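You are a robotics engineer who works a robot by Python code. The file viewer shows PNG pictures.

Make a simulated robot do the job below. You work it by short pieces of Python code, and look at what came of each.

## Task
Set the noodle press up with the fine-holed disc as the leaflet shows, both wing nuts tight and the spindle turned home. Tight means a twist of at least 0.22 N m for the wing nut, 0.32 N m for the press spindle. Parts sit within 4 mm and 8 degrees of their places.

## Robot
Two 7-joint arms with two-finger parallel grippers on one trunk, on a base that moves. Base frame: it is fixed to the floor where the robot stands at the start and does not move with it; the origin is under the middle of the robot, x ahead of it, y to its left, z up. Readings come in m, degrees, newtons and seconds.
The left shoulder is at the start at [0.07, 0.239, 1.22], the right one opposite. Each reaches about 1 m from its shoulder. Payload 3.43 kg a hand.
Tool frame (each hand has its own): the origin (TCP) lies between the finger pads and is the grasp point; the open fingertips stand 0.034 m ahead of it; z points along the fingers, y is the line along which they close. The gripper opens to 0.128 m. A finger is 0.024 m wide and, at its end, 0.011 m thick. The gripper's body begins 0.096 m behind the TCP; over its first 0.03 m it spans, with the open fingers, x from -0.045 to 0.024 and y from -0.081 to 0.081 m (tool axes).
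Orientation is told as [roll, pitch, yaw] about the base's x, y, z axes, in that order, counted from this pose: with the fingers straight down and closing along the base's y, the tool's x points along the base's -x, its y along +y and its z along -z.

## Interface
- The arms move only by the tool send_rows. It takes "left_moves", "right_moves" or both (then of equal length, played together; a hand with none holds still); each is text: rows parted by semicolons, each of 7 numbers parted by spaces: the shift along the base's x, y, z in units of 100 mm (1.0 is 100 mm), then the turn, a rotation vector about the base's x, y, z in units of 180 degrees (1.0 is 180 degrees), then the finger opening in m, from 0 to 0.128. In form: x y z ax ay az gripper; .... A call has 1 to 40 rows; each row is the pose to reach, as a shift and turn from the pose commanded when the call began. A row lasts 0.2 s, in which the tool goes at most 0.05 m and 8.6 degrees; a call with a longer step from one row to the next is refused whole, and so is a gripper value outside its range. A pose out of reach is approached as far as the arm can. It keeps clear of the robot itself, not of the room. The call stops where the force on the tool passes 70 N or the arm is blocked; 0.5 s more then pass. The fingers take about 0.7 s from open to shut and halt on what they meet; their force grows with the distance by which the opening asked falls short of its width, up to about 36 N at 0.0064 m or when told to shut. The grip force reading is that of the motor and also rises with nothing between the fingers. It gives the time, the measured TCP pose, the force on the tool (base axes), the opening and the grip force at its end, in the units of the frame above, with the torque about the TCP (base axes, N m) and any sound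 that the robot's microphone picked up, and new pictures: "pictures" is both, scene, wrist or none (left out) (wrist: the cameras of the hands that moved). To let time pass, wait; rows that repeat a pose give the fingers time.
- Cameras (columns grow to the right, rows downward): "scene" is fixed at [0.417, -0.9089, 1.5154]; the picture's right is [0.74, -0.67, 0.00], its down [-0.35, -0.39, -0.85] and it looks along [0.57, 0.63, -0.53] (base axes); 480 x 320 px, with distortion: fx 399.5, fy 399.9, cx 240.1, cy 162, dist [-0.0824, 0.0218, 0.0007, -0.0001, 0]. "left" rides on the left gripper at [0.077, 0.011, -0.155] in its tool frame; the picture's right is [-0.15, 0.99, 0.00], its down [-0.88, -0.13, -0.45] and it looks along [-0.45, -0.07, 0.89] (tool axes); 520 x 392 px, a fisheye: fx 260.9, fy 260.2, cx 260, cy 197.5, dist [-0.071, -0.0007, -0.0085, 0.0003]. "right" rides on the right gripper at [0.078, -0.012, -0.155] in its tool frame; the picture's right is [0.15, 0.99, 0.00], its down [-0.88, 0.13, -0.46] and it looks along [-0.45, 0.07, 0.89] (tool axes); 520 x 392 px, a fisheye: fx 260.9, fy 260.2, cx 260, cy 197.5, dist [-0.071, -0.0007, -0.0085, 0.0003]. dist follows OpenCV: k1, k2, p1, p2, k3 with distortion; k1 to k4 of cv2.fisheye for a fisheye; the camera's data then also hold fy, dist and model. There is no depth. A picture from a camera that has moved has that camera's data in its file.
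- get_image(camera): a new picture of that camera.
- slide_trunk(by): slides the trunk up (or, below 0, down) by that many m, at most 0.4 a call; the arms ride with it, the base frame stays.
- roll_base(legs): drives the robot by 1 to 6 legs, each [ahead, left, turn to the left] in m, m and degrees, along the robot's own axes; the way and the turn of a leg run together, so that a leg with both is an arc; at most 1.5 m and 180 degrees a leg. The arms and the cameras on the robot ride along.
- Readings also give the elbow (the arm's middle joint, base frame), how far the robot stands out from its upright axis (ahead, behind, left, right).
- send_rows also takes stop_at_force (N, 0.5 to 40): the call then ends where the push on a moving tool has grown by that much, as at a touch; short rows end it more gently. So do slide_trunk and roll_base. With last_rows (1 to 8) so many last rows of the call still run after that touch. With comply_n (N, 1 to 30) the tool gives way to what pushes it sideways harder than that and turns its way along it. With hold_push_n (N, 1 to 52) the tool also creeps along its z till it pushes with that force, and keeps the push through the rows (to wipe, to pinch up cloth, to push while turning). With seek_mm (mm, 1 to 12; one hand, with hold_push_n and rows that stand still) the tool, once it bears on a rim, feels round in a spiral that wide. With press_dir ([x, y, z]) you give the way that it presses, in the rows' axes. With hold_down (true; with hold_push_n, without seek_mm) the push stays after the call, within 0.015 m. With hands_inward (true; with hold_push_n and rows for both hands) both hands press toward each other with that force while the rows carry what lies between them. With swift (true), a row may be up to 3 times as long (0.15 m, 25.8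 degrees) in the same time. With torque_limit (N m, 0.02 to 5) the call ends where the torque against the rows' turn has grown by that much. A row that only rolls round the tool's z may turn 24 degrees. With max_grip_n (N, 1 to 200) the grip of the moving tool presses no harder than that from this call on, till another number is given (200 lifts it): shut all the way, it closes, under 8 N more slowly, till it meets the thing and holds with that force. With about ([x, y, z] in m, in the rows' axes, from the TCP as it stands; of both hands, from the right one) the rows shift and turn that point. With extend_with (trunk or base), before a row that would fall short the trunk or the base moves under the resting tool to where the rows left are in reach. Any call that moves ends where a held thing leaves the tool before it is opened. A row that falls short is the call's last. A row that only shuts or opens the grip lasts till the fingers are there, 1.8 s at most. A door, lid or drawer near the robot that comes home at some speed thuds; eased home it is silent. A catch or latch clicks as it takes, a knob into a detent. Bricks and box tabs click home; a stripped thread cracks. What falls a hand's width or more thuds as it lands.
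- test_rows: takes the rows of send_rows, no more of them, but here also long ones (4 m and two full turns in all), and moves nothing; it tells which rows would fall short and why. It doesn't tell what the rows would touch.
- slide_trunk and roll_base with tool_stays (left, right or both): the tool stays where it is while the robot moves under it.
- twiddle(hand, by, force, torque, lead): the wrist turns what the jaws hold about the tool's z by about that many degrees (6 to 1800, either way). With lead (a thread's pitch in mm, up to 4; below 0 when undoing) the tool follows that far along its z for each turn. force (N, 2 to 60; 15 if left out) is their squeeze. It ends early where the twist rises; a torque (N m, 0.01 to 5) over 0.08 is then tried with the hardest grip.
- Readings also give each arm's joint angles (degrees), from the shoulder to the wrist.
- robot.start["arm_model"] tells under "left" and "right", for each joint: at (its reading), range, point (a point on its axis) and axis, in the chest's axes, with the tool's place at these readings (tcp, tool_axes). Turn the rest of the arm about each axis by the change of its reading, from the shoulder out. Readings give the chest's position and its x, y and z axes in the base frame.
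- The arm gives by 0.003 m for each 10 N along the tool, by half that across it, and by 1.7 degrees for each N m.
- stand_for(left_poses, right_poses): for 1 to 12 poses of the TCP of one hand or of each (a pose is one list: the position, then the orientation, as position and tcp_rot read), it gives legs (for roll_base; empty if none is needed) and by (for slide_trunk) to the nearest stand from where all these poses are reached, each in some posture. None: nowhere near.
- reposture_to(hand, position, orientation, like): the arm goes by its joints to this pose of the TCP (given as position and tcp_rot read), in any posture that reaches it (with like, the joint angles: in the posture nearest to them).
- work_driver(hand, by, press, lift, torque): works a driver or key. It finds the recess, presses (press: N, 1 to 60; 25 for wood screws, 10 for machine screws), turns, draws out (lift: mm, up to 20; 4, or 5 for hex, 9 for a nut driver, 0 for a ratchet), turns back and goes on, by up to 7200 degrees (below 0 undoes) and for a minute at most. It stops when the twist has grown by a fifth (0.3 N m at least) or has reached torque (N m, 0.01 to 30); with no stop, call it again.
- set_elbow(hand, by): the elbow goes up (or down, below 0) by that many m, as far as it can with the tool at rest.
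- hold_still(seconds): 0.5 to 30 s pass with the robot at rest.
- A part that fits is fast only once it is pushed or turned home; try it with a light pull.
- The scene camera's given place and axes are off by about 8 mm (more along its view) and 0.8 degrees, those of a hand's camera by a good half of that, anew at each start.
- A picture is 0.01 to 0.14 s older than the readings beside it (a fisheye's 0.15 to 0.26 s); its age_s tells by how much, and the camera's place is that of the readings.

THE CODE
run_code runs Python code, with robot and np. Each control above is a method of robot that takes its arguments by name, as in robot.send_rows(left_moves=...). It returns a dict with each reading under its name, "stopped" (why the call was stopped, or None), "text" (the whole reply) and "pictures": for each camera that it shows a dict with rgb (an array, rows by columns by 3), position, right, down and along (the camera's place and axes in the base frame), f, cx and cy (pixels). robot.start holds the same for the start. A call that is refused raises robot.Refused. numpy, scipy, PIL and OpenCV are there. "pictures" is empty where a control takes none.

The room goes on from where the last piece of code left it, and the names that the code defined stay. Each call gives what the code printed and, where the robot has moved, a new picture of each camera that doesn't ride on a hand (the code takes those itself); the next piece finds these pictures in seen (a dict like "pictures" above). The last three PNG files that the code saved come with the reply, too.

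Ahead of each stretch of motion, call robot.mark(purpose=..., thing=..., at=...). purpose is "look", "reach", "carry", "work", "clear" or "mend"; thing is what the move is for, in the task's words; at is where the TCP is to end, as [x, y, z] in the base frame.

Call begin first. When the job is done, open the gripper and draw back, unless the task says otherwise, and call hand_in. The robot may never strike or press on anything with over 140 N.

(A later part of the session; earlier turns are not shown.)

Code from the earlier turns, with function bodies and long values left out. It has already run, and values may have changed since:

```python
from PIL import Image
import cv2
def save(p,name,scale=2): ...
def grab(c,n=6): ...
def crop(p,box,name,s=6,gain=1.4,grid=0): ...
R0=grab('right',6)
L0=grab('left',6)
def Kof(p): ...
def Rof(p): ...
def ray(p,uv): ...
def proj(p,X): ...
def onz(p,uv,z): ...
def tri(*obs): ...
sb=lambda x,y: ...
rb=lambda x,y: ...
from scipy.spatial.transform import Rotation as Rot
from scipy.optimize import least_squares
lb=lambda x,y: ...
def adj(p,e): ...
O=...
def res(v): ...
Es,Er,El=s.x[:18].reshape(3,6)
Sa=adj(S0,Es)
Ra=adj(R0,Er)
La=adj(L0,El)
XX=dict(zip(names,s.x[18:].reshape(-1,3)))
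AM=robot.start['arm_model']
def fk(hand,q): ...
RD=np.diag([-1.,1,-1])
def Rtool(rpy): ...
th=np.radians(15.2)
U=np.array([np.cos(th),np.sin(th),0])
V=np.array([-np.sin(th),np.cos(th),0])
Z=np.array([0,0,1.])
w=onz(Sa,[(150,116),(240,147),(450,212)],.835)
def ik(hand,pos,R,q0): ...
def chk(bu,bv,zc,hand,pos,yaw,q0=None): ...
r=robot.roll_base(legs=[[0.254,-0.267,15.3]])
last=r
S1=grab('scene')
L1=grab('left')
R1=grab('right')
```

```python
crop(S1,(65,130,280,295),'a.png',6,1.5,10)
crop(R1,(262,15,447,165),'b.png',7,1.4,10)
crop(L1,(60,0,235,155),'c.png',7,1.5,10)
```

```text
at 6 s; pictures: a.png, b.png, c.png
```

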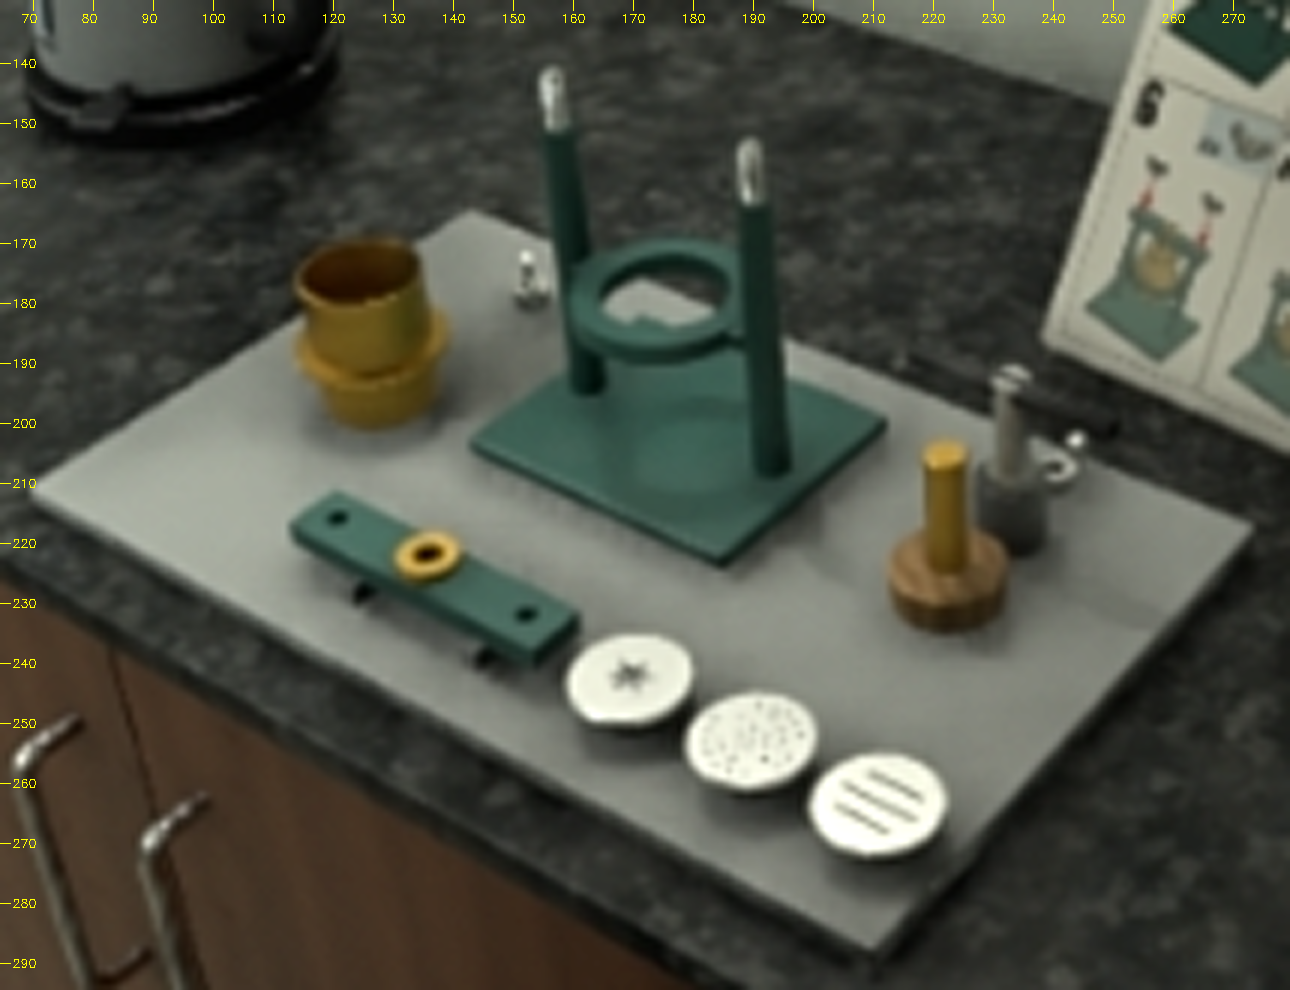

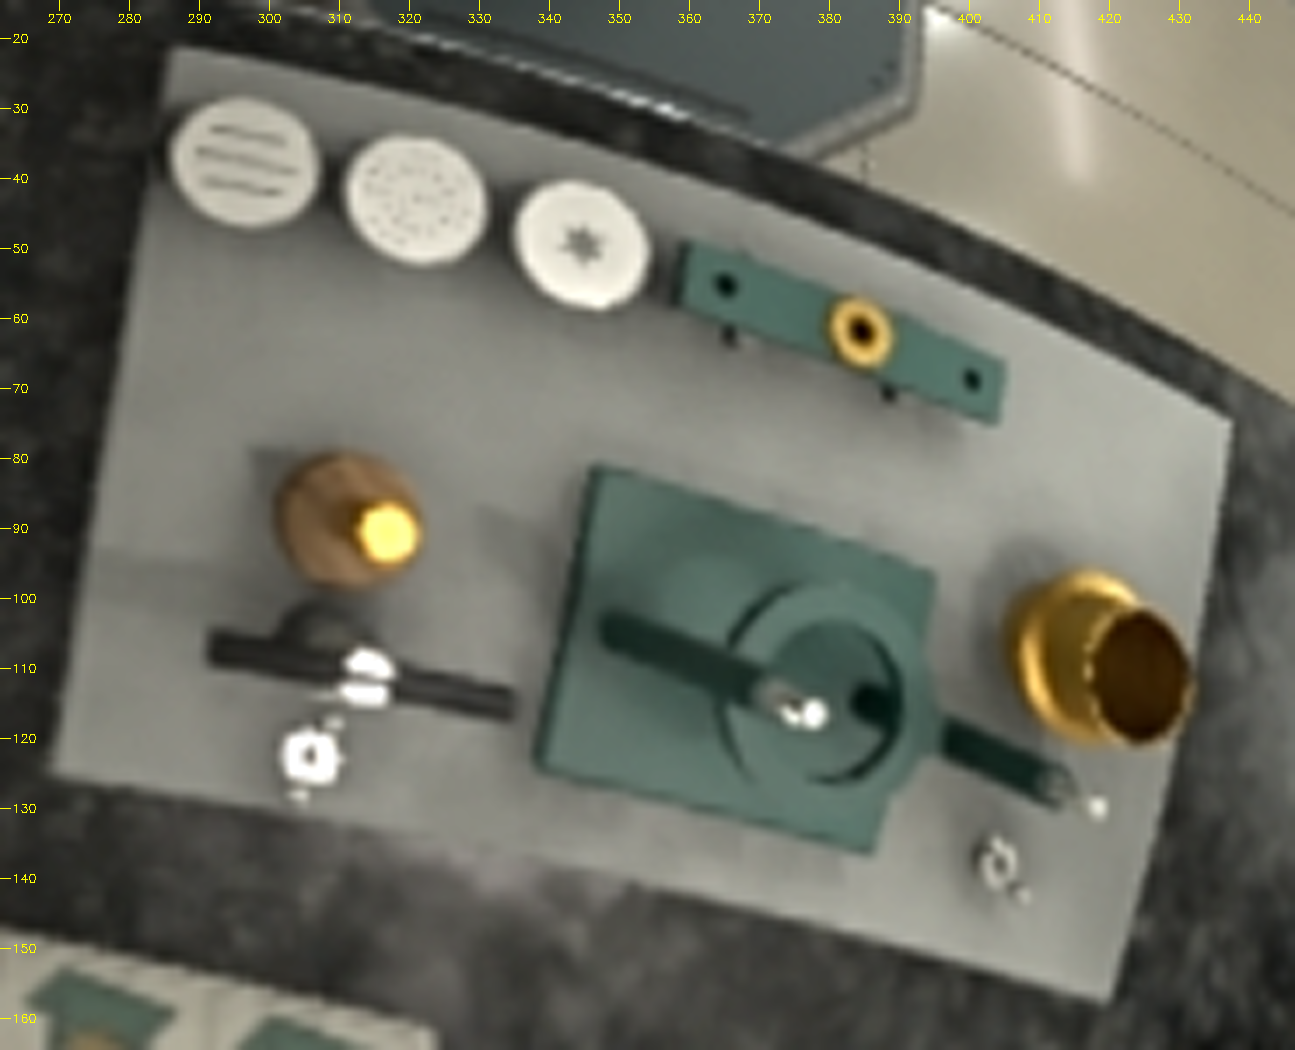

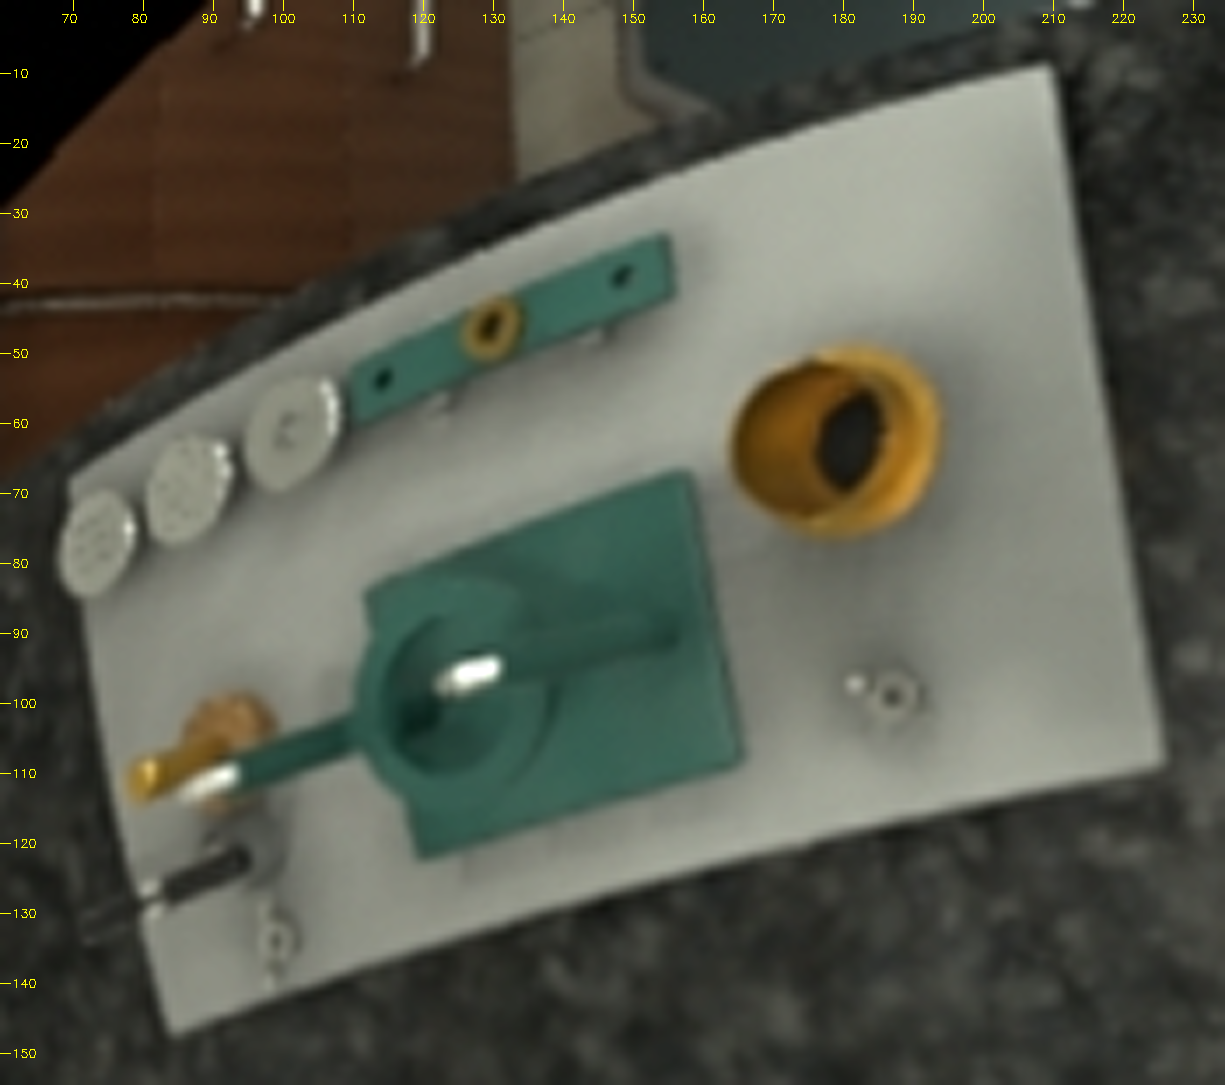

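```python
VIEWS={}  # name -> (pic, cam, obs dict in px)
def addview(name,p,cam,obs,box=None,s=1):
    o={k:(np.array(v,float)/s+np.array(box[:2])-.5 if box is not None else np.array(v,float)) for k,v in obs.items()}
    if name in VIEWS: VIEWS[name][2].update(o)
    else: VIEWS[name]=(p,cam,o)
addview('S',S1,'s',{n:O[n]['s'] for n in O if n not in('barrelT','postR','shR')}|dict(barrelT=(360,273),tBL=(472,209),bFL=(470,438),bBR=(887,421),bBL=(644,315),tipL=(552,74),tipR=(749,147),shR=(752,201),shL=(556,125),spT=(1012,376),nutL=(532,291),nutR=(1057,462)),(65,130),6)
addview('R0',R0,'r',{n:O[n]['r'] for n in O if 'r' in O[n]},(200,140),6)
addview('L0',L0,'l',{n:O[n]['l'] for n in O if 'l' in O[n] and n!='postR'}|dict(tBL=(1040,724),tipR=(229,1016)),(40,105),6)
addview('R1',R1,'r',dict(tFR=(170,46),tFL=(1234,424),tBL=(1110,1003),tBR=(49,772),slot=(246,161),fine=(417,199),star=(582,245),bhR=(726,285),bush=(861,331),bhL=(972,379),plT=(388,533),bFR=(597,464),bFL=(936,573),bBL=(874,854),bBR=(544,769),barrelT=(1139,677),ring=(820,702),spT=(367,678),nutR=(310,756),nutL=(999,864),tipR=(815,714),tipL=(1100,807)),(262,15),7)
addview('L1',L1,'l',dict(tFR=(68,482),tFL=(1051,62),tBL=(1166,764),tBR=(172,1037),slot=(96,543),fine=(188,488),star=(291,431),bhR=(383,379),bush=(490,327),bhL=(622,276),plT=(143,780),bFR=(364,592),bFL=(688,467),bBL=(738,760),bBR=(418,859),barrelT=(808,442),spT=(150,897),nutR=(275,941),nutL=(892,696),tipL=(442,683),tipR=(183,793)),(60,0),7)
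EQZ=[('tFR','tFL'),('tFR','tBR'),('tFR','tBL'),('star','slot'),('fine','slot'),('bhR','bhL'),('bFR','bFL'),('bFR','bBL'),('bFR','bBR'),('tipL','tipR'),('shL','shR'),('nutL','nutR')]
CE=dict(s=Es,r=Er,l=El); VE={}
def bundle(verbose=True):
    global XX
    cnt={}
    for vn,(p,c,o) in VIEWS.items():
        for n in o: cnt.setdefault(n,[]).append((adj(p,CE[c]),o[n]))
    names=[n for n in cnt if len(cnt[n])>1]; vs=list(VIEWS)
    X0=np.array([tri(*cnt[n])[0] for n in names]); nv=len(vs)
    def un(v): return dict(zip('srl',v[:18].reshape(3,6))),dict(zip(vs,v[18:18+6*nv].reshape(-1,6))),dict(zip(names,v[18+6*nv:].reshape(-1,3)))
    def res(v,pr=False):
        E,W,X=un(v); r=[]
        for vn,(p,c,o) in VIEWS.items():
            C=adj(adj(p,E[c]),W[vn]); ns=[n for n in o if n in X]
            d=np.atleast_2d(proj(C,[X[n] for n in ns]))-np.array([o[n] for n in ns]); r+=list(d.ravel()/.35)
            k=10 if vn in('R0','L0') else 1
            r+=list(W[vn]/np.r_[[.0002*k]*3,[.0007*k**.5]*3])
            if pr: print(vn,'rms',np.sqrt((d**2).mean()).round(2),{n:x.round(1) for n,x in zip(ns,d) if abs(x).max()>.8},(W[vn]*1000).round(1))
        r+=list(E['s']/np.r_[.005,.005,.008,[.008]*3])+list(E['r']/np.r_[[.003]*3,[.005]*3])+list(E['l']/np.r_[[.003]*3,[.005]*3])
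        for a,b in EQZ:
            if a in X and b in X: r.append((X[a][2]-X[b][2])/.0003)
        r+=list(extra(E,X))
        return np.array(r)
    s=least_squares(res,np.r_[CE['s'],CE['r'],CE['l'],np.zeros(6*nv),X0.ravel()],loss='soft_l1',x_scale=.002)
    E,W,X=un(s.x); CE.update(E); VE.update(W); XX=X
    sd=un(np.sqrt(np.diag(np.linalg.inv(s.jac.T@s.jac))))
    if verbose:
        res(s.x,True)
        for c in E: print(c,(E[c]*1000).round(1),(sd[0][c]*1000).round(1))
        for n in X: print(n,X[n],'uv',round(X[n]@U,4),round(X[n]@V,4),(sd[2][n]*1000).round(1))
def extra(E,X): return []
def cam(vn): p,c,o=VIEWS[vn]; return adj(adj(p,CE[c]),VE.get(vn,np.zeros(6)))
bundle()
```

```text
S rms 0.27 {} [ 0. -0. -0. -0. -0. -0.]
R0 rms 0.17 {} [-0.5  0.5 -1.7 -0.4 -0.1  0.2]
L0 rms 0.21 {} [ 1.6  0.2 -0.7 -0.3 -0.5  0.1]
R1 rms 0.3 {'ring': array([ 1.4, -0.1])} [ 0.  -0.   0.  -0.   0.1  0. ]
L1 rms 0.25 {'barrelT': array([-0.2, -0.9])} [-0. -0.  0. -0. -0. -0.]
s [ 7.1 -2.1 -2.2 -0.4 -2.  -4.1] [4.4 3.7 4.6 3.3 3.7 3. ]
r [ 0.4 -1.4 -1.4 -4.2  5.4  3.7] [2.6 2.6 2.7 3.5 3.3 3.2]
l [ 1.2 -0.4  1.4 -4.7 -4.9 -0.7] [2.6 2.3 2.7 3.4 3.4 3. ]
star [ 0.7612 -0.2893  0.8637] uv 0.6588 -0.4788 [2.9 2.6 3.5]
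fine [ 0.7765 -0.3482  0.8637] uv 0.6581 -0.5396 [3.  2.7 3.5]
slot [ 0.7925 -0.4055  0.8637] uv 0.6585 -0.5991 [3.  2.8 3.5]
bhR [ 0.7463 -0.2384  0.8711] uv 0.6577 -0.4257 [2.8 2.5 3.5]
bhL [ 0.7176 -0.1341  0.8712] uv 0.6574 -0.3175 [2.8 2.5 3.5]
bush [ 0.7319 -0.1865  0.8774] uv 0.6574 -0.3719 [2.8 2.5 3.5]
plT [ 0.8969 -0.3197  0.9204] uv 0.7817 -0.5437 [2.9 2.6 3.4]
tFR [ 0.7573 -0.4456  0.8449] uv 0.614 -0.6286 [3.1 2.9 3.6]
tFL [0.6345 0.0083 0.8449] uv 0.6144 -0.1584 [2.9 2.6 3.6]
tBR [ 1.0268 -0.3724  0.8449] uv 0.8932 -0.6286 [3.4 3.  3.6]
bFR [ 0.8331 -0.2477  0.8559] uv 0.739 -0.4575 [2.9 2.6 3.6]
ring [ 0.8718 -0.1616  0.9297] uv 0.799 -0.3845 [2.8 2.6 3.8]
barrelT [ 0.787  -0.0382  0.9159] uv 0.7494 -0.2432 [2.7 2.5 3.4]
tBL [0.9024 0.0804 0.8449] uv 0.8919 -0.159 [2.9 2.6 3.6]
bFL [ 0.795  -0.1052  0.8559] uv 0.7396 -0.3099 [2.8 2.6 3.6]
bBR [ 0.9459 -0.2168  0.8559] uv 0.8559 -0.4572 [3.  2.7 3.6]
bBL [ 0.9079 -0.0756  0.856 ] uv 0.8563 -0.311 [2.9 2.6 3.6]
tipL [ 0.8573 -0.1093  1.0232] uv 0.7986 -0.3302 [2.6 2.4 3. ]
tipR [ 0.8858 -0.2129  1.0232] uv 0.799 -0.4377 [2.6 2.4 3. ]
shR [ 0.8846 -0.2142  0.9967] uv 0.7975 -0.4386 [2.8 2.6 3.2]
spT [ 0.9423 -0.3079  0.9311] uv 0.8286 -0.5442 [2.9 2.6 3.4]
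nutL [ 0.8813 -0.0184  0.856 ] uv 0.8456 -0.2488 [2.8 2.6 3.8]
nutR [ 0.9803 -0.2946  0.8561] uv 0.8687 -0.5413 [3.1 2.7 3.8]
at 6 s; pictures: none, as the robot has not moved
```

```python
from scipy.spatial.transform import Slerp
def pos(h): return np.array(last[h+'_position'])
def rot(h): return Rot.from_euler('xyz',last[h+'_tcp_rot'],degrees=True)
GR={'left':.128,'right':.128}
def fmt(rows): return '; '.join(' '.join('%.5f'%x for x in r) for r in rows)
def path(h,wps,rpy=None,g=None,v=.04,w=7.5,blend=.04,rs=(0,1),rv=None,nmin=2):
    p0=pos(h); W=[p0]+[np.array(x,float) for x in np.atleast_2d(wps)]; pts=[p0]
    for i in range(1,len(W)-1):
        a,b,c=W[i-1:i+2]; la=np.linalg.norm(a-b);lc=np.linalg.norm(c-b)
        A=b+(a-b)*min(blend/la,.5);C=b+(c-b)*min(blend/lc,.5)
        pts+=[(1-t)**2*A+2*t*(1-t)*b+t*t*C for t in np.linspace(0,1,12)]
    pts=np.array(pts+[W[-1]]); d=np.r_[0,np.cumsum(np.linalg.norm(np.diff(pts,axis=0),axis=1)+1e-9)]
    if rv is None: rv=np.zeros(3) if rpy is None else (Rot.from_euler('xyz',rpy,degrees=True)*rot(h).inv()).as_rotvec(degrees=True)
    rv=np.array(rv,float); g=GR[h] if g is None else g
    def ease(t,a=.25): return np.where(t<a,t*t/(2*a),np.where(t>1-a,1-a-(1-t)**2/(2*a),t-a/2))/(1-a)
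    for n in range(nmin,41):
        s=ease(np.arange(n+1)/n); sr=np.clip((s-rs[0])/(rs[1]-rs[0]),0,1)
        if np.diff(s).max()*d[-1]<=v and np.diff(sr).max()*np.linalg.norm(rv)<=w: break
    Pp=np.array([np.interp(s*d[-1],d,pts[:,k]) for k in range(3)]).T
    return np.c_[(Pp-p0)*10,sr[:,None]*rv/180,GR[h]+(g-GR[h])*sr][1:]
def show(h):
    print(last['time_s'],'stopped:',last['stopped'],'| pos',last[h+'_position'],'rot',last[h+'_tcp_rot'],'F',last[h+'_wrist_force'],'M',last[h+'_moment'],'open',last[h+'_opening'],last[h+'_grasp_force'],'q',last[h+'_joint angles'])
    ex=[l for l in last['text'].split('\n') if l.split(':')[0] not in robot.start]
    if ex: print(ex)
def send(h,rows,**kw):
    global last
    rows=np.atleast_2d(rows)
    last=robot.send_rows(**{h+'_moves':fmt(rows)},**kw); GR[h]=rows[-1][6]; show(h); return last
def test(h,rows): print(robot.test_rows(**{h+'_moves':fmt(rows)})['text'])
def snap(h,n=5):
    p=grab(h,n); p['tcp']=pos(h); p['R']=rot(h).as_matrix()@RD; p['open']=last[h+'_opening']; return p
rows=path('left',[[.787,-.038,1.13],[.787,-.038,1.02]],[0,0,75],.09,blend=.1,rs=(0,.9))
test('left',rows)
robot.mark(purpose="reach",thing="barrel",at=[.787,-.038,.922])
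send('left',rows)
L2=snap('left'); crop(L2,(0,0,520,300),'left.png',3,1.4,20)
```

```text
every row is in reach
9.7 stopped: None | pos [0.7862, -0.0382, 1.0212] rot [0.2, -0.2, 75.1] F [-0.2, -0.7, -0.4] M [0.02, -0.03, 0.02] open 0.0909 0.1 q [82.7, 23.2, -99.4, 107.9, -100.4, 80.7, -34.1]
["left joints allow a turn about the tool's z of: [140.0, -210.0]"]
at 10 s; pictures: scene, left.png
```

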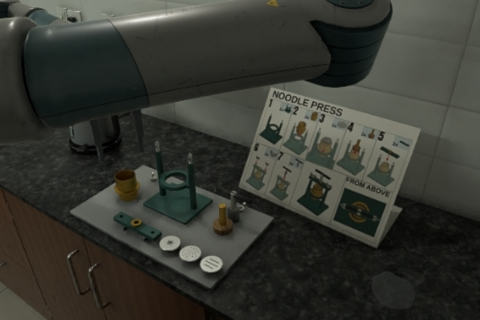

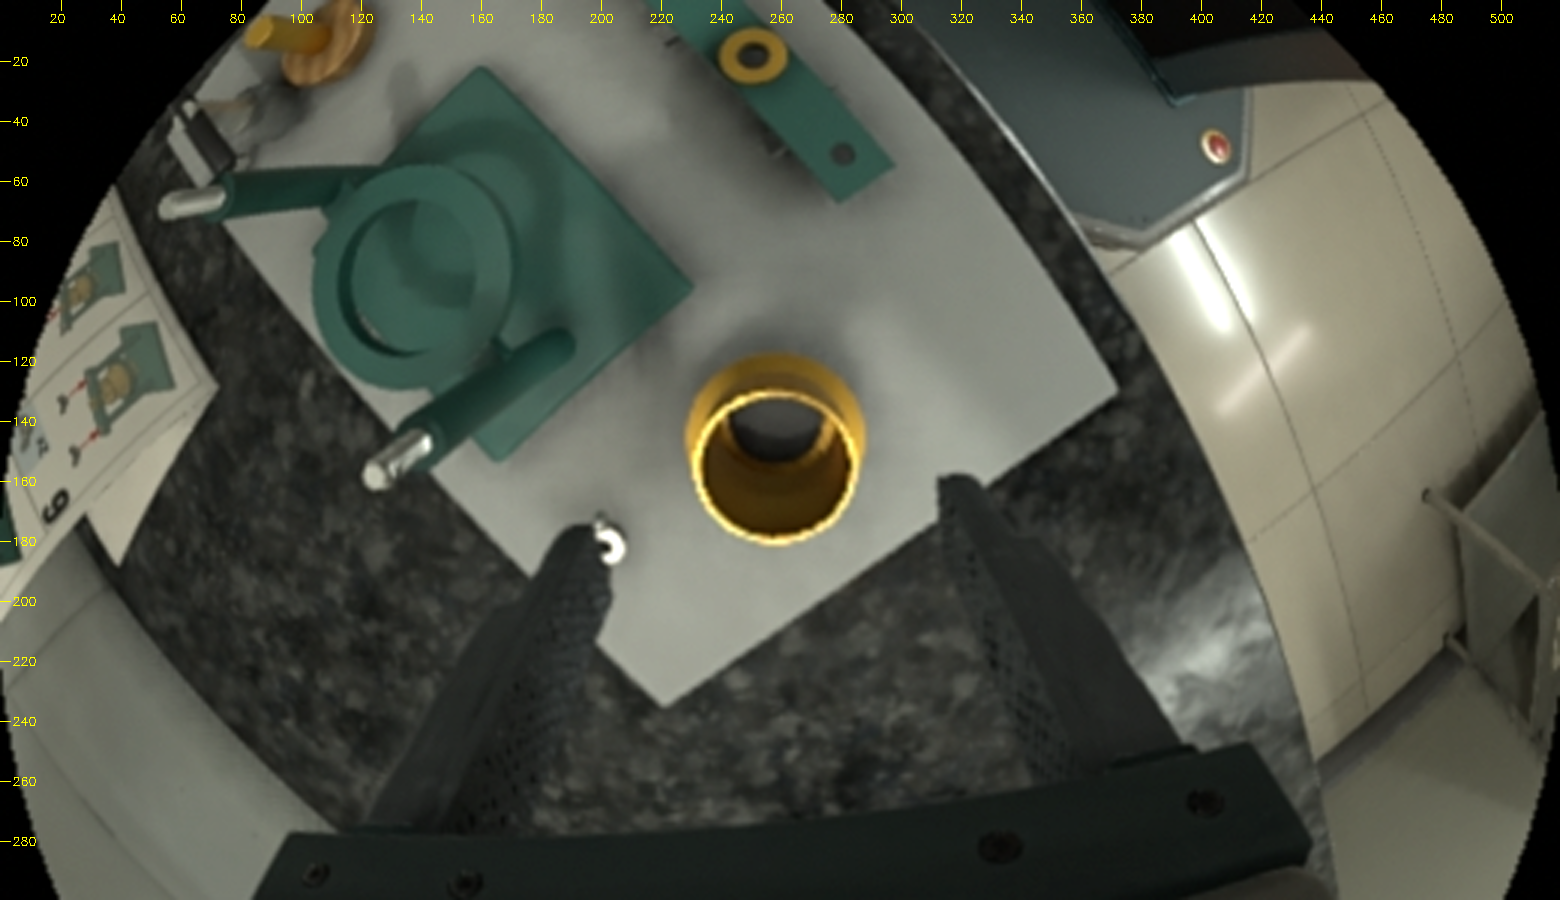

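```python
addview('L2',L2,'l',dict(tFL=(1120,391),tBL=(665,710),bush=(753.5,56),bhL=(843,154),bFR=(481,66),bFL=(693,287),bBL=(497,463),barrelT=(776,467),tipL=(375,477),tipR=(166,208),ring=(411,275),nutL=(608,546),plT=(258,34)),(0,0),3)
bundle()
def circ(c,r,n=48,R=np.eye(3)):
    t=np.linspace(0,2*np.pi,n+1); return np.array(c)+(np.c_[np.cos(t),np.sin(t),0*t]*r)@R.T
def over(p,box,name,curves,s=6,gain=1.5):
    crop(p,box,name,s,gain,10); im=np.array(Image.open(name))
    cols=[(255,0,0),(0,255,255),(255,0,255),(0,255,0),(80,120,255)]
    for i,c in enumerate(curves):
        q=(np.atleast_2d(proj(p,c))-box[:2]+.5)*s
        if len(q)==1: cv2.drawMarker(im,tuple(int(x) for x in q[0]),cols[i%5],0,10)
        else: cv2.polylines(im,[(q*16).astype(np.int32)],False,cols[i%5],1,cv2.LINE_AA,4)
    Image.fromarray(im).save(name)
def fingers(p):
    o=p['open']/2
    return [p['tcp']+np.array([[.012,sg*o,-.02],[.012,sg*o,.034],[-.012,sg*o,.034],[-.012,sg*o,-.02]])@p['R'].T for sg in(-1,1)]
c=cam('L2'); b=XX['barrelT']
over(c,(150,105,370,250),'a.png',fingers(c)+[circ(b,.029),circ(b,.026),circ(b-[0,0,.044],.036)])
over(c,(45,15,240,170),'b.png',[circ(XX['ring'],.0285),circ(XX['ring'],.042)])
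over(cam('S'),(105,135,215,215),'c.png',[circ(b,.029),circ(b-[0,0,.044],.036),circ([b[0],b[1],XX['tFR'][2]],.0275),circ(XX['ring'],.0285),circ(XX['ring'],.042)],10)
```

```text
S rms 0.3 {'ring': array([-0. ,  1.1])} [ 0. -0.  0.  0. -0. -0.]
R0 rms 0.24 {} [-1.5 -0.5 -2.3  0.3 -0.6 -0.4]
L0 rms 0.24 {} [ 0.7 -0.3 -1.1  0.3 -0.7 -0.9]
R1 rms 0.31 {'ring': array([ 1.4, -0.6])} [ 0.  -0.   0.  -0.1  0.1  0.1]
L1 rms 0.3 {'barrelT': array([-0.2, -0.9])} [ 0.   0.   0.  -0.2  0.1 -0.3]
L2 rms 0.29 {'ring': array([-1. ,  0.2])} [-0.  -0.  -0.   0.1 -0.1  0.4]
s [ 0.5 -2.5  1.3  0.7 -3.7 -5.8] [3.3 3.7 4.  3.1 3.  2.8]
r [ 8.3 -2.7 -0.8 -4.1  7.   1.8] [2.5 2.4 2.4 3.2 3.3 2.9]
l [ 5.9 -5.  -1.  -6.2 -2.1 -0.3] [1.7 2.  2.2 2.6 2.4 2.7]
star [ 0.7571 -0.2826  0.8639] uv 0.6565 -0.4712 [1.6 1.6 3. ]
fine [ 0.7724 -0.3413  0.8639] uv 0.6559 -0.5319 [1.6 1.7 3. ]
slot [ 0.7885 -0.3985  0.8639] uv 0.6565 -0.5913 [1.7 1.8 3. ]
bhR [ 0.742  -0.2318  0.8714] uv 0.6553 -0.4183 [1.5 1.4 3.1]
bhL [ 0.7133 -0.128   0.8715] uv 0.6548 -0.3105 [1.5 1.3 3.1]
bush [ 0.7277 -0.1799  0.8776] uv 0.6551 -0.3644 [1.5 1.4 3.1]
plT [ 0.8928 -0.3127  0.9209] uv 0.7796 -0.5358 [1.4 1.5 3. ]
tFR [ 0.7534 -0.4386  0.8455] uv 0.6121 -0.6208 [1.8 1.9 3.1]
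tFL [0.6295 0.0137 0.8455] uv 0.6111 -0.1518 [1.6 1.5 3.1]
tBR [ 1.0221 -0.365   0.8455] uv 0.8907 -0.6202 [1.7 1.9 3.1]
bFR [ 0.8289 -0.241   0.8567] uv 0.7367 -0.4499 [1.4 1.4 3.1]
ring [ 0.866  -0.1551  0.9288] uv 0.795 -0.3767 [1.3 1.3 3.6]
barrelT [ 0.7825 -0.0323  0.9163] uv 0.7466 -0.2363 [1.3 1.2 3.1]
tBL [0.8979 0.0866 0.8456] uv 0.8892 -0.1518 [1.3 1.1 3.1]
bFL [ 0.79   -0.1     0.8567] uv 0.7361 -0.3036 [1.3 1.2 3.1]
bBR [ 0.9411 -0.2099  0.8567] uv 0.8531 -0.4493 [1.4 1.6 3.1]
bBL [ 0.9034 -0.0693  0.8568] uv 0.8536 -0.3037 [1.2 1.1 3.1]
tipL [ 0.8524 -0.1023  1.0231] uv 0.7958 -0.3223 [1.1 1.3 2.8]
tipR [ 0.8811 -0.2061  1.0231] uv 0.7962 -0.4299 [1.1 1.3 2.8]
shR [ 0.8798 -0.2076  0.9971] uv 0.7946 -0.431 [1.3 1.6 2.9]
spT [ 0.9377 -0.3009  0.9316] uv 0.826 -0.5363 [1.4 1.6 3.1]
nutL [ 0.8758 -0.0116  0.8565] uv 0.8422 -0.2408 [1.3 1.1 3.2]
nutR [ 0.9756 -0.2875  0.8566] uv 0.8661 -0.5332 [1.4 1.6 3.3]
at 10 s; pictures: a.png, b.png, c.png
```

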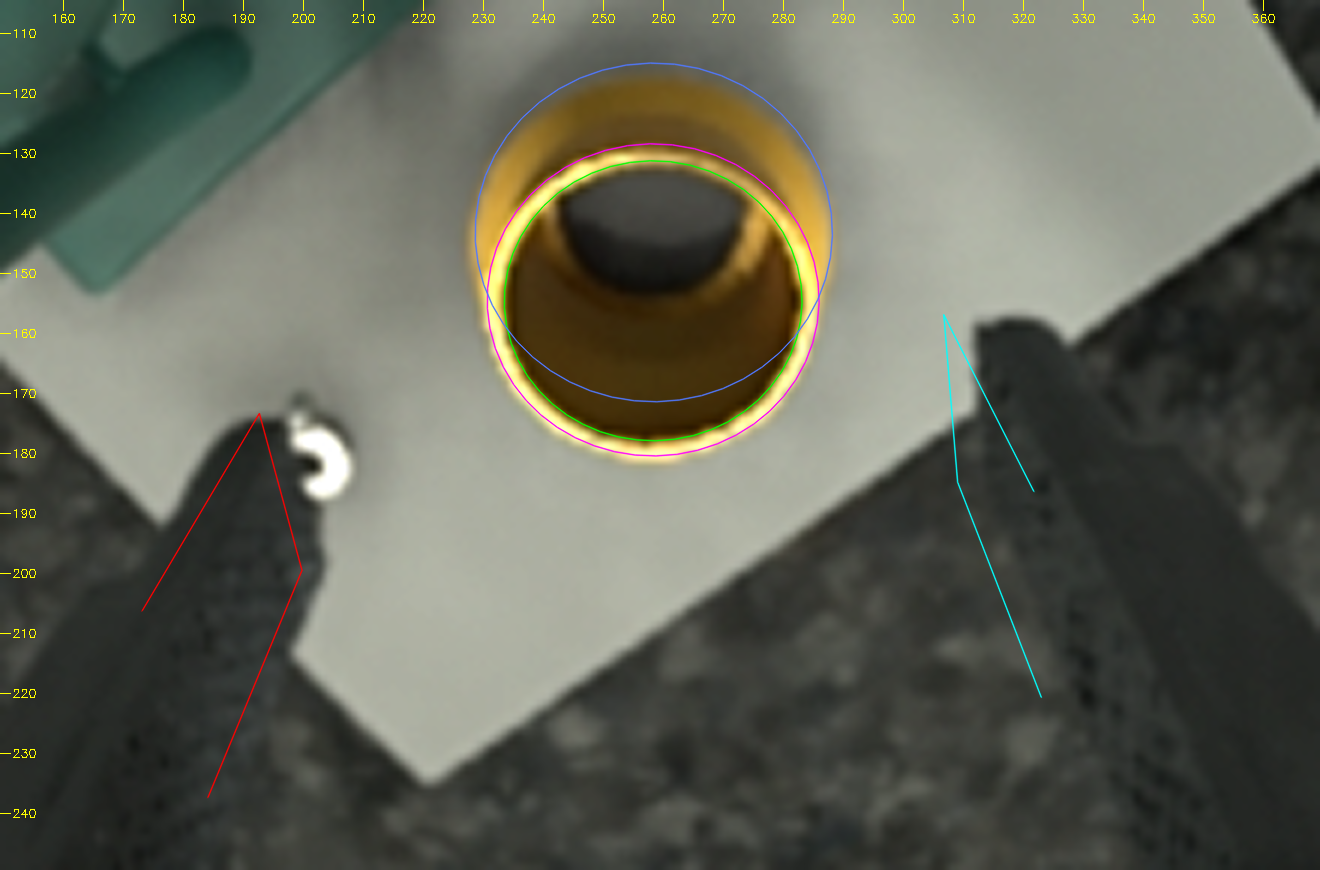

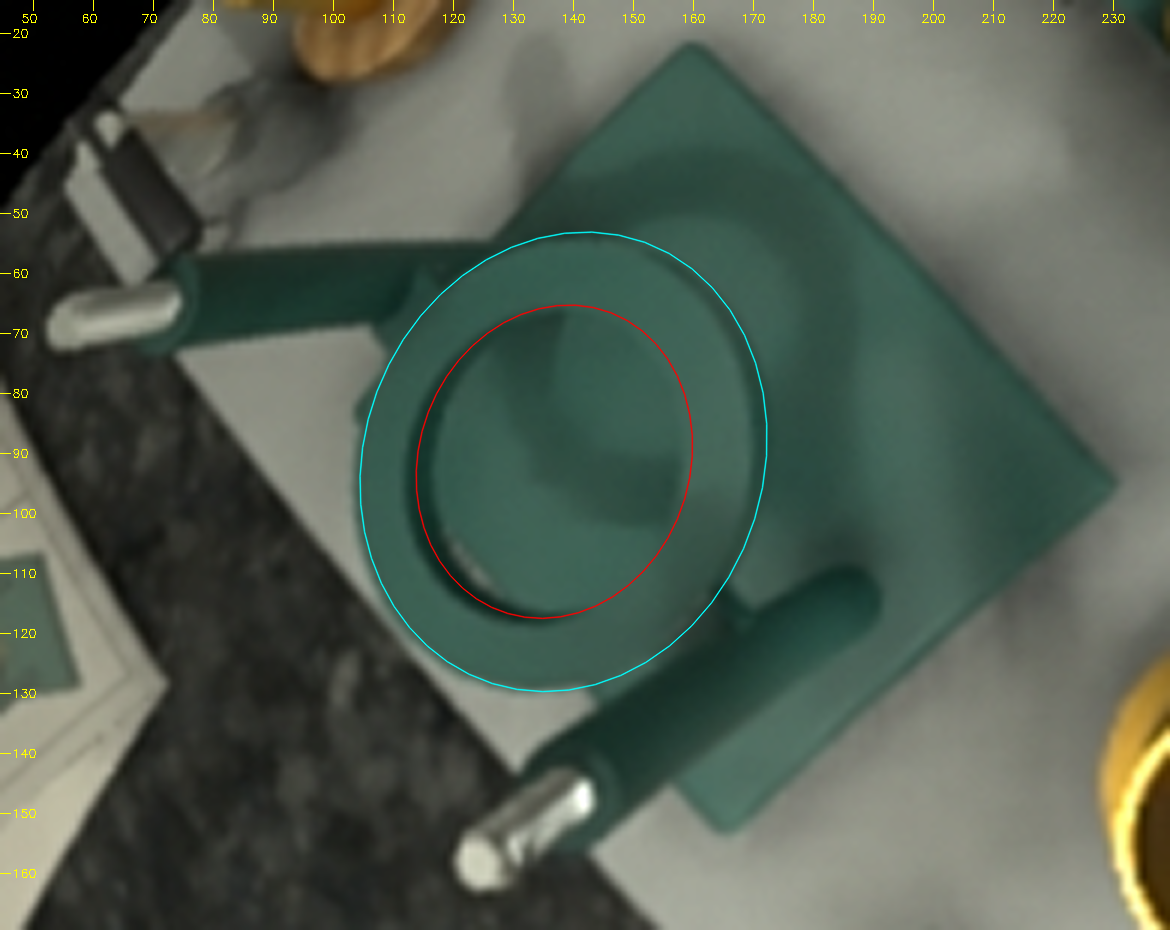

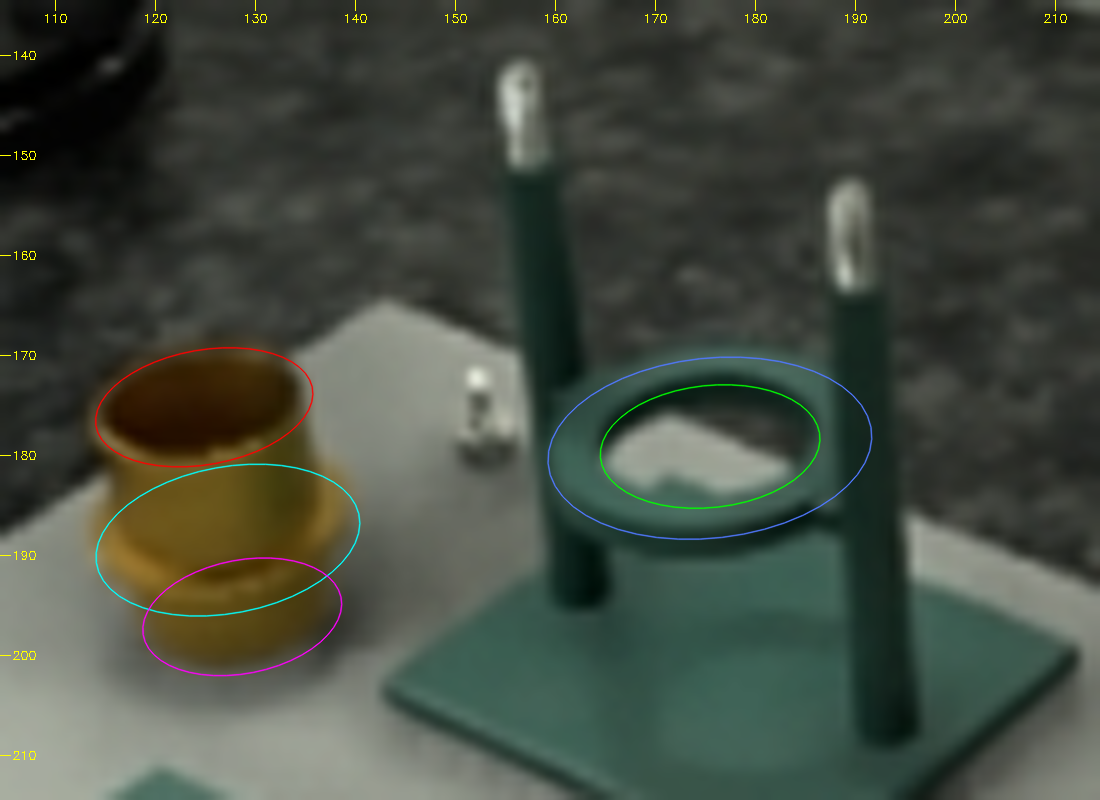

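```python
def tiles(items,name,s=12,w=20,gain=1.8,ncol=3):
    ims=[]
    for p,(x,y) in items:
        x=int(round(x));y=int(round(y)); a=np.pad(p['rgb'],((w,w),(w,w),(0,0)))[y:y+2*w,x:x+2*w]
        im=cv2.resize(np.clip(a.astype(float)*gain,0,255).astype(np.uint8),None,fx=s,fy=s,interpolation=cv2.INTER_CUBIC)
        for k in range(x-w,x+w):
            if k%5==0: X=int((k-x+w+.5)*s); cv2.line(im,(X,0),(X,8),(255,255,0),1); cv2.putText(im,str(k),(X-12,20),0,.4,(255,255,0),1)
        for k in range(y-w,y+w):
            if k%5==0: Y=int((k-y+w+.5)*s); cv2.line(im,(0,Y),(8,Y),(255,255,0),1); cv2.putText(im,str(k),(10,Y+4),0,.4,(255,255,0),1)
        ims.append(im)
    while len(ims)%ncol: ims.append(ims[0]*0)
    Image.fromarray(np.vstack([np.hstack(ims[i:i+ncol]) for i in range(0,len(ims),ncol)])).save(name)
tiles([(L0,(180,190)),(L0,(337,168)),(L2,(200,188)),(L2,(314,172)),(R1,(178,166)),(R0,(335,188))],'a.png',gain=2.2)
for p,h in [(L2,'left')]:
    print(p['R'].T@(p['position']-p['tcp']), p['R'].T@Rof(p))
st=robot.start
for p,h in [(L0,'left'),(R0,'right')]:
    R=Rtool(st[h+'_tcp_rot']); print(R.T@(p['position']-st[h+'_position']),R.T@Rof(p))
for p,t,rp in [(L1,[0.8889, 0.1631, 1.3251],[0.1, 0.1, 15.3]),(R1,[0.9943, -0.4154, 1.3246],[0,0,15.2])]:
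    R=Rtool(rp); print(R.T@(p['position']-t),R.T@Rof(p))
print(last['right_position'],last['right_tcp_rot'],grab('right',1)['position'],R1['position'])
```

```text
[ 0.075   0.0127 -0.156 ] [[-0.1473 -0.8807 -0.4501]
 [ 0.989  -0.1317 -0.0657]
 [-0.0014 -0.4548  0.8906]]
[ 0.0783  0.011  -0.1551] [[-0.1481 -0.8799 -0.4516]
 [ 0.9889 -0.1326 -0.0658]
 [-0.0021 -0.4564  0.8898]]
[ 0.0774 -0.0111 -0.1567] [[ 0.1459 -0.8808 -0.4505]
 [ 0.9893  0.1288  0.0688]
 [-0.0026 -0.4556  0.8902]]
[ 0.0782  0.0121 -0.1558] [[-0.1468 -0.8806 -0.4505]
 [ 0.9892 -0.1308 -0.0667]
 [-0.0002 -0.4554  0.8903]]
[ 0.0771 -0.0114 -0.1552] [[ 0.1454 -0.8816 -0.4491]
 [ 0.9894  0.1294  0.0663]
 [-0.0003 -0.454   0.891 ]]
[0.9953, -0.4163, 1.3232] [0.1, 0.0, 15.2] [ 0.925  -0.4468  1.479 ] [ 0.9229 -0.4466  1.4798]
at 10 s; pictures: a.png
```

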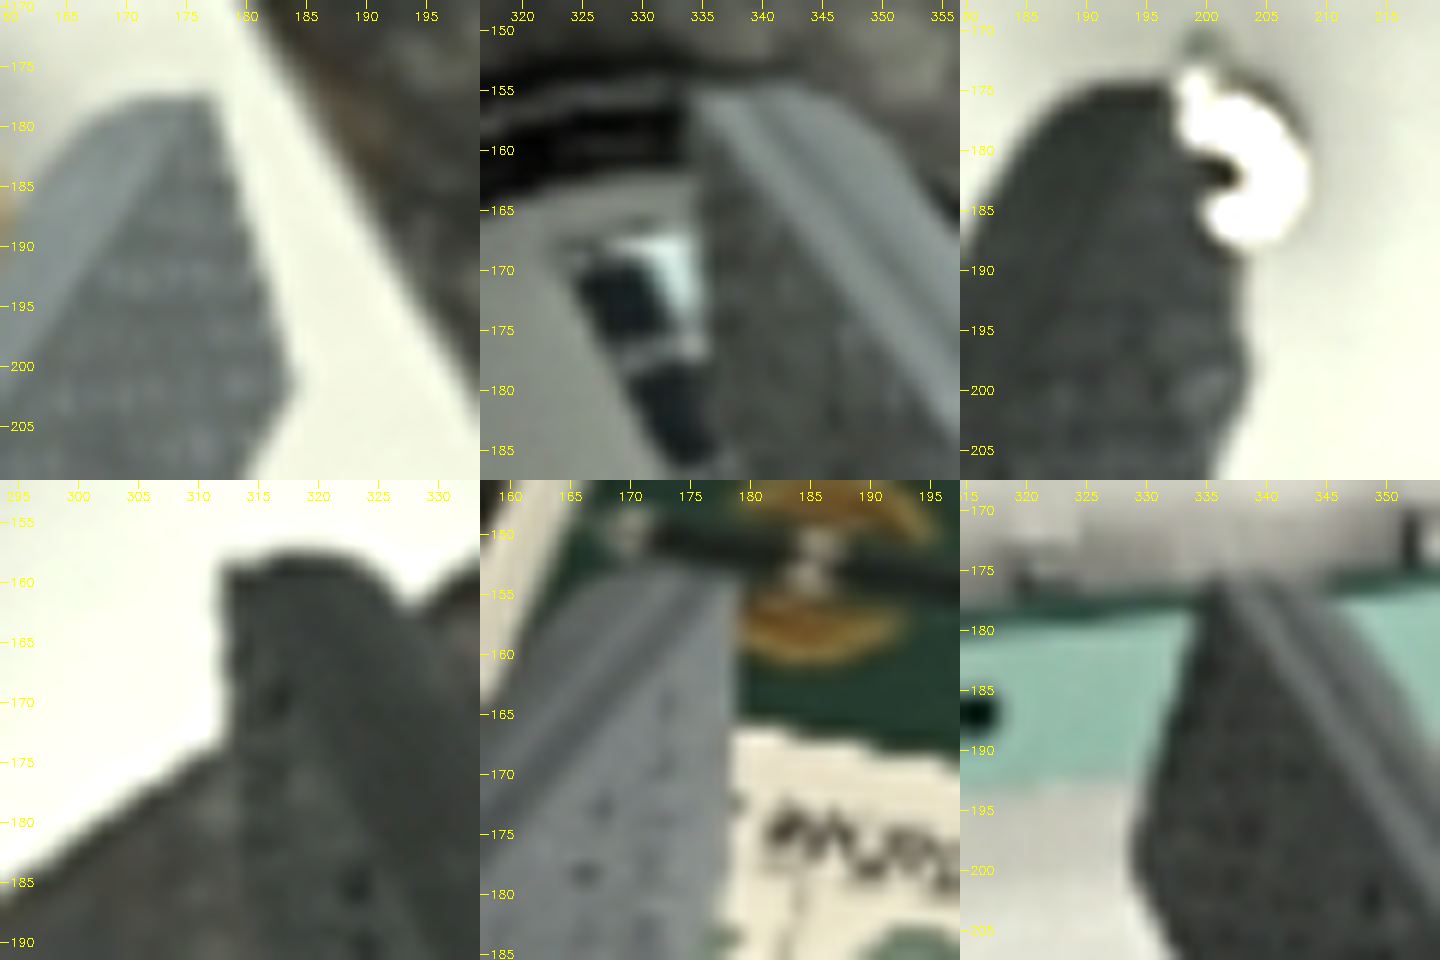

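```python
print([robot.get_image(camera='left')['pictures']['left']['position'] for i in range(3)])
def mount(c):
    sg=1 if c=='l' else -1
    r=np.array([-sg*.1467,.9892,0]);a=np.array([-.4503,-sg*.0668,.8904]); r/=np.linalg.norm(r);a-=r*(a@r);a/=np.linalg.norm(a)
    q=dict(L0); q.update(position=np.array([.0775,sg*.0115,-.1553]),right=r,down=np.cross(a,r),along=a); return q
MT={c:mount(c) for c in 'lr'}
FO=[('l',1,-1,.128,(177.6,177.3)),('l',-1,-1,.128,(184.3,202)),('l',1,1,.128,(333.5,155.2)),('l',-1,-1,.09,(204,199.3)),('l',1,1,.09,(311.6,158.5)),
    ('r',1,-1,.128,(179,153.6)),('r',1,1,.128,(335.2,176)),('r',-1,1,.128,(328.2,200))]
def extra(E,X,pr=False):
    r=[]
    for c,sx,sy,o,uv in FO:
        d=proj(adj(MT[c],E[c]),[sx*.0115,sy*o/2,.034])-uv; r+=list(d/.6)
        if pr: print(c,sx,sy,o,d.round(1))
    return r
import inspect
src='''
def bundle(verbose=True,only=None):
    global XX
    cnt={}
    for vn,(p,c,o) in VIEWS.items():
        for n in o: cnt.setdefault(n,[]).append((adj(p,CE[c]),o[n]))
    names=[n for n in cnt if len(cnt[n])>1]; vs=list(VIEWS)
    X0=np.array([XX[n] if n in XX else tri(*cnt[n])[0] for n in names]); nv=len(vs)
    def un(v): return dict(zip('srl',v[:18].reshape(3,6))),dict(zip(vs,v[18:18+6*nv].reshape(-1,6))),dict(zip(names,v[18+6*nv:].reshape(-1,3)))
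    def res(v,pr=False):
        E,W,X=un(v); r=[]
        for vn,(p,c,o) in VIEWS.items():
            C=adj(adj(p,E[c]),W[vn]); ns=[n for n in o if n in X]
            d=np.atleast_2d(proj(C,[X[n] for n in ns]))-np.array([o[n] for n in ns]); e=d.ravel()/.35; r+=list(e/(1+(e/2)**2)**.25)
            k=.0025 if vn in('R0','L0') else .0012 if vn in('R1','L1') else .0006
            r+=list(W[vn]/np.r_[[k]*3,[.0015]*3])
            if pr: print(vn,'rms',np.sqrt((d**2).mean()).round(2),{n:x.round(1) for n,x in zip(ns,d) if abs(x).max()>.8},(W[vn]*1000).round(1))
        r+=list(E['s']/np.r_[.005,.005,.008,[.008]*3])+list(E['r']/np.r_[.003,.003,.004,[.005]*3])+list(E['l']/np.r_[.003,.003,.004,[.005]*3])
        for a,b in EQZ:
            if a in X and b in X: r.append((X[a][2]-X[b][2])/.0003)
        r+=list(extra(E,X))
        return np.array(r)
    s=least_squares(res,np.r_[CE['s'],CE['r'],CE['l'],np.ravel([VE.get(v,np.zeros(6)) for v in vs]),X0.ravel()],x_scale=.002,max_nfev=12)
    E,W,X=un(s.x); CE.update(E); VE.update(W); XX=X
    sd=un(np.sqrt(np.diag(np.linalg.inv(s.jac.T@s.jac))))
    if verbose:
        res(s.x,True)
        for c in E: print(c,(E[c]*1000).round(1),(sd[0][c]*1000).round(1))
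        for n in (only or X): print(n,X[n],'uv',round(X[n]@U,4),round(X[n]@V,4),(sd[2][n]*1000).round(1))
'''
exec(src)
def fuse(p,c):
    Rt=Rof(p)@Rof(MT[c]).T; R=Rot.from_matrix([Rt,p['R']]).mean().as_matrix()
    t=(p['position']-R@MT[c]['position']+p['tcp'])/2
    q=dict(p); q['raw']=(p['tcp'],p['position']-R@MT[c]['position']); q['tcp']=t;q['R']=R;q['position']=t+R@MT[c]['position']; q['right'],q['down'],q['along']=(R@Rof(MT[c])).T
    return q
L2=fuse(L2,'l'); print(L2['raw']); VIEWS['L2']=(L2,'l',VIEWS['L2'][2])
for v in VIEWS.values(): v[2].pop('ring',None)
bundle(); extra(CE,XX,True);
```

```text
[array([ 0.755 , -0.1081,  1.177 ]), array([ 0.755 , -0.1081,  1.177 ]), array([ 0.755 , -0.1081,  1.177 ])]
(array([ 0.7862, -0.0382,  1.0212]), array([ 0.7856, -0.0355,  1.0219]))
S rms 0.25 {'nutR': array([-0.1,  0.8])} [ 0.1 -0.  -0.   0.  -0.1 -0.2]
R0 rms 0.19 {} [ 1.  -0.1 -1.8 -0.   0.2  0. ]
L0 rms 0.24 {} [ 2.   0.7 -0.7 -0.1 -0.2 -0.6]
R1 rms 0.21 {} [ 1.5  0.4  0.5 -0.6  0.9  0.8]
L1 rms 0.3 {'barrelT': array([-0.2, -0.9])} [ 0.7  0.9  0.5 -0.9  0.3 -1. ]
L2 rms 0.19 {} [-0.1 -0.7 -0.2  0.9 -0.4  1.6]
s [ 4.4 -2.8 -2.8  1.4 -3.1 -6. ] [2.7 2.8 2.9 3.  2.9 2.6]
r [ 1.6 -1.1 -2.9 -4.7  7.3  1.7] [0.6 0.6 0.9 2.6 2.4 2. ]
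l [ 3.9 -3.  -2.1 -5.8 -2.9 -0.6] [0.5 0.5 0.8 2.  2.  1.9]
star [ 0.7599 -0.2855  0.8644] uv 0.6585 -0.4747 [0.9 0.9 1.5]
fine [ 0.7753 -0.3444  0.8644] uv 0.6579 -0.5356 [1.  1.  1.5]
slot [ 0.7915 -0.4018  0.8644] uv 0.6584 -0.5952 [1.1 1.  1.5]
bhR [ 0.7448 -0.2345  0.8719] uv 0.6572 -0.4216 [0.9 0.9 1.4]
bhL [ 0.7159 -0.1301  0.872 ] uv 0.6567 -0.3132 [0.8 0.7 1.4]
bush [ 0.7303 -0.1822  0.8781] uv 0.657 -0.3673 [0.8 0.8 1.5]
plT [ 0.896  -0.3157  0.9217] uv 0.7819 -0.5396 [0.9 0.9 1.4]
tFR [ 0.7562 -0.442   0.846 ] uv 0.6139 -0.6248 [1.1 1.1 1.4]
tFL [0.632 0.012 0.846] uv 0.613 -0.1542 [0.9 0.9 1.5]
tBR [ 1.0259 -0.3681  0.846 ] uv 0.8935 -0.6242 [1.3 1.2 1.5]
bFR [ 0.8318 -0.2436  0.8571] uv 0.7388 -0.4532 [0.9 0.8 1.4]
barrelT [ 0.7852 -0.0342  0.9171] uv 0.7488 -0.2389 [0.7 0.7 1.4]
tBL [0.9011 0.0851 0.8461] uv 0.8918 -0.1542 [1.  1.  1.5]
bFL [ 0.7928 -0.102   0.8571] uv 0.7383 -0.3063 [0.8 0.8 1.5]
bBR [ 0.9445 -0.2124  0.8571] uv 0.8558 -0.4526 [1.1 1.1 1.5]
bBL [ 0.9066 -0.0713  0.8572] uv 0.8562 -0.3065 [1.  0.8 1.5]
tipL [ 0.8554 -0.1042  1.0239] uv 0.7981 -0.3249 [0.7 0.6 1.1]
tipR [ 0.8842 -0.2086  1.0238] uv 0.7986 -0.4332 [0.8 0.8 1.1]
shR [ 0.8829 -0.21    0.9981] uv 0.797 -0.4342 [1.1 1.2 1.4]
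spT [ 0.9412 -0.3039  0.9322] uv 0.8286 -0.54 [1.1 1.  1.6]
nutL [ 0.879  -0.0134  0.8569] uv 0.8447 -0.2434 [0.9 0.9 1.7]
nutR [ 0.9792 -0.2903  0.857 ] uv 0.8688 -0.5369 [1.2 1.1 1.7]
l 1 -1 0.128 [-0.6  0.3]
l -1 -1 0.128 [-0.1 -0.1]
l 1 1 0.128 [0.5 0.5]
l -1 -1 0.09 [ 0.9 -0.2]
l 1 1 0.09 [-0.8 -0.2]
r 1 -1 0.128 [-0.3  0.5]
r 1 1 0.128 [-0.  -0.5]
r -1 1 0.128 [ 0.1 -0.1]
at 10 s; pictures: none, as the robot has not moved
```

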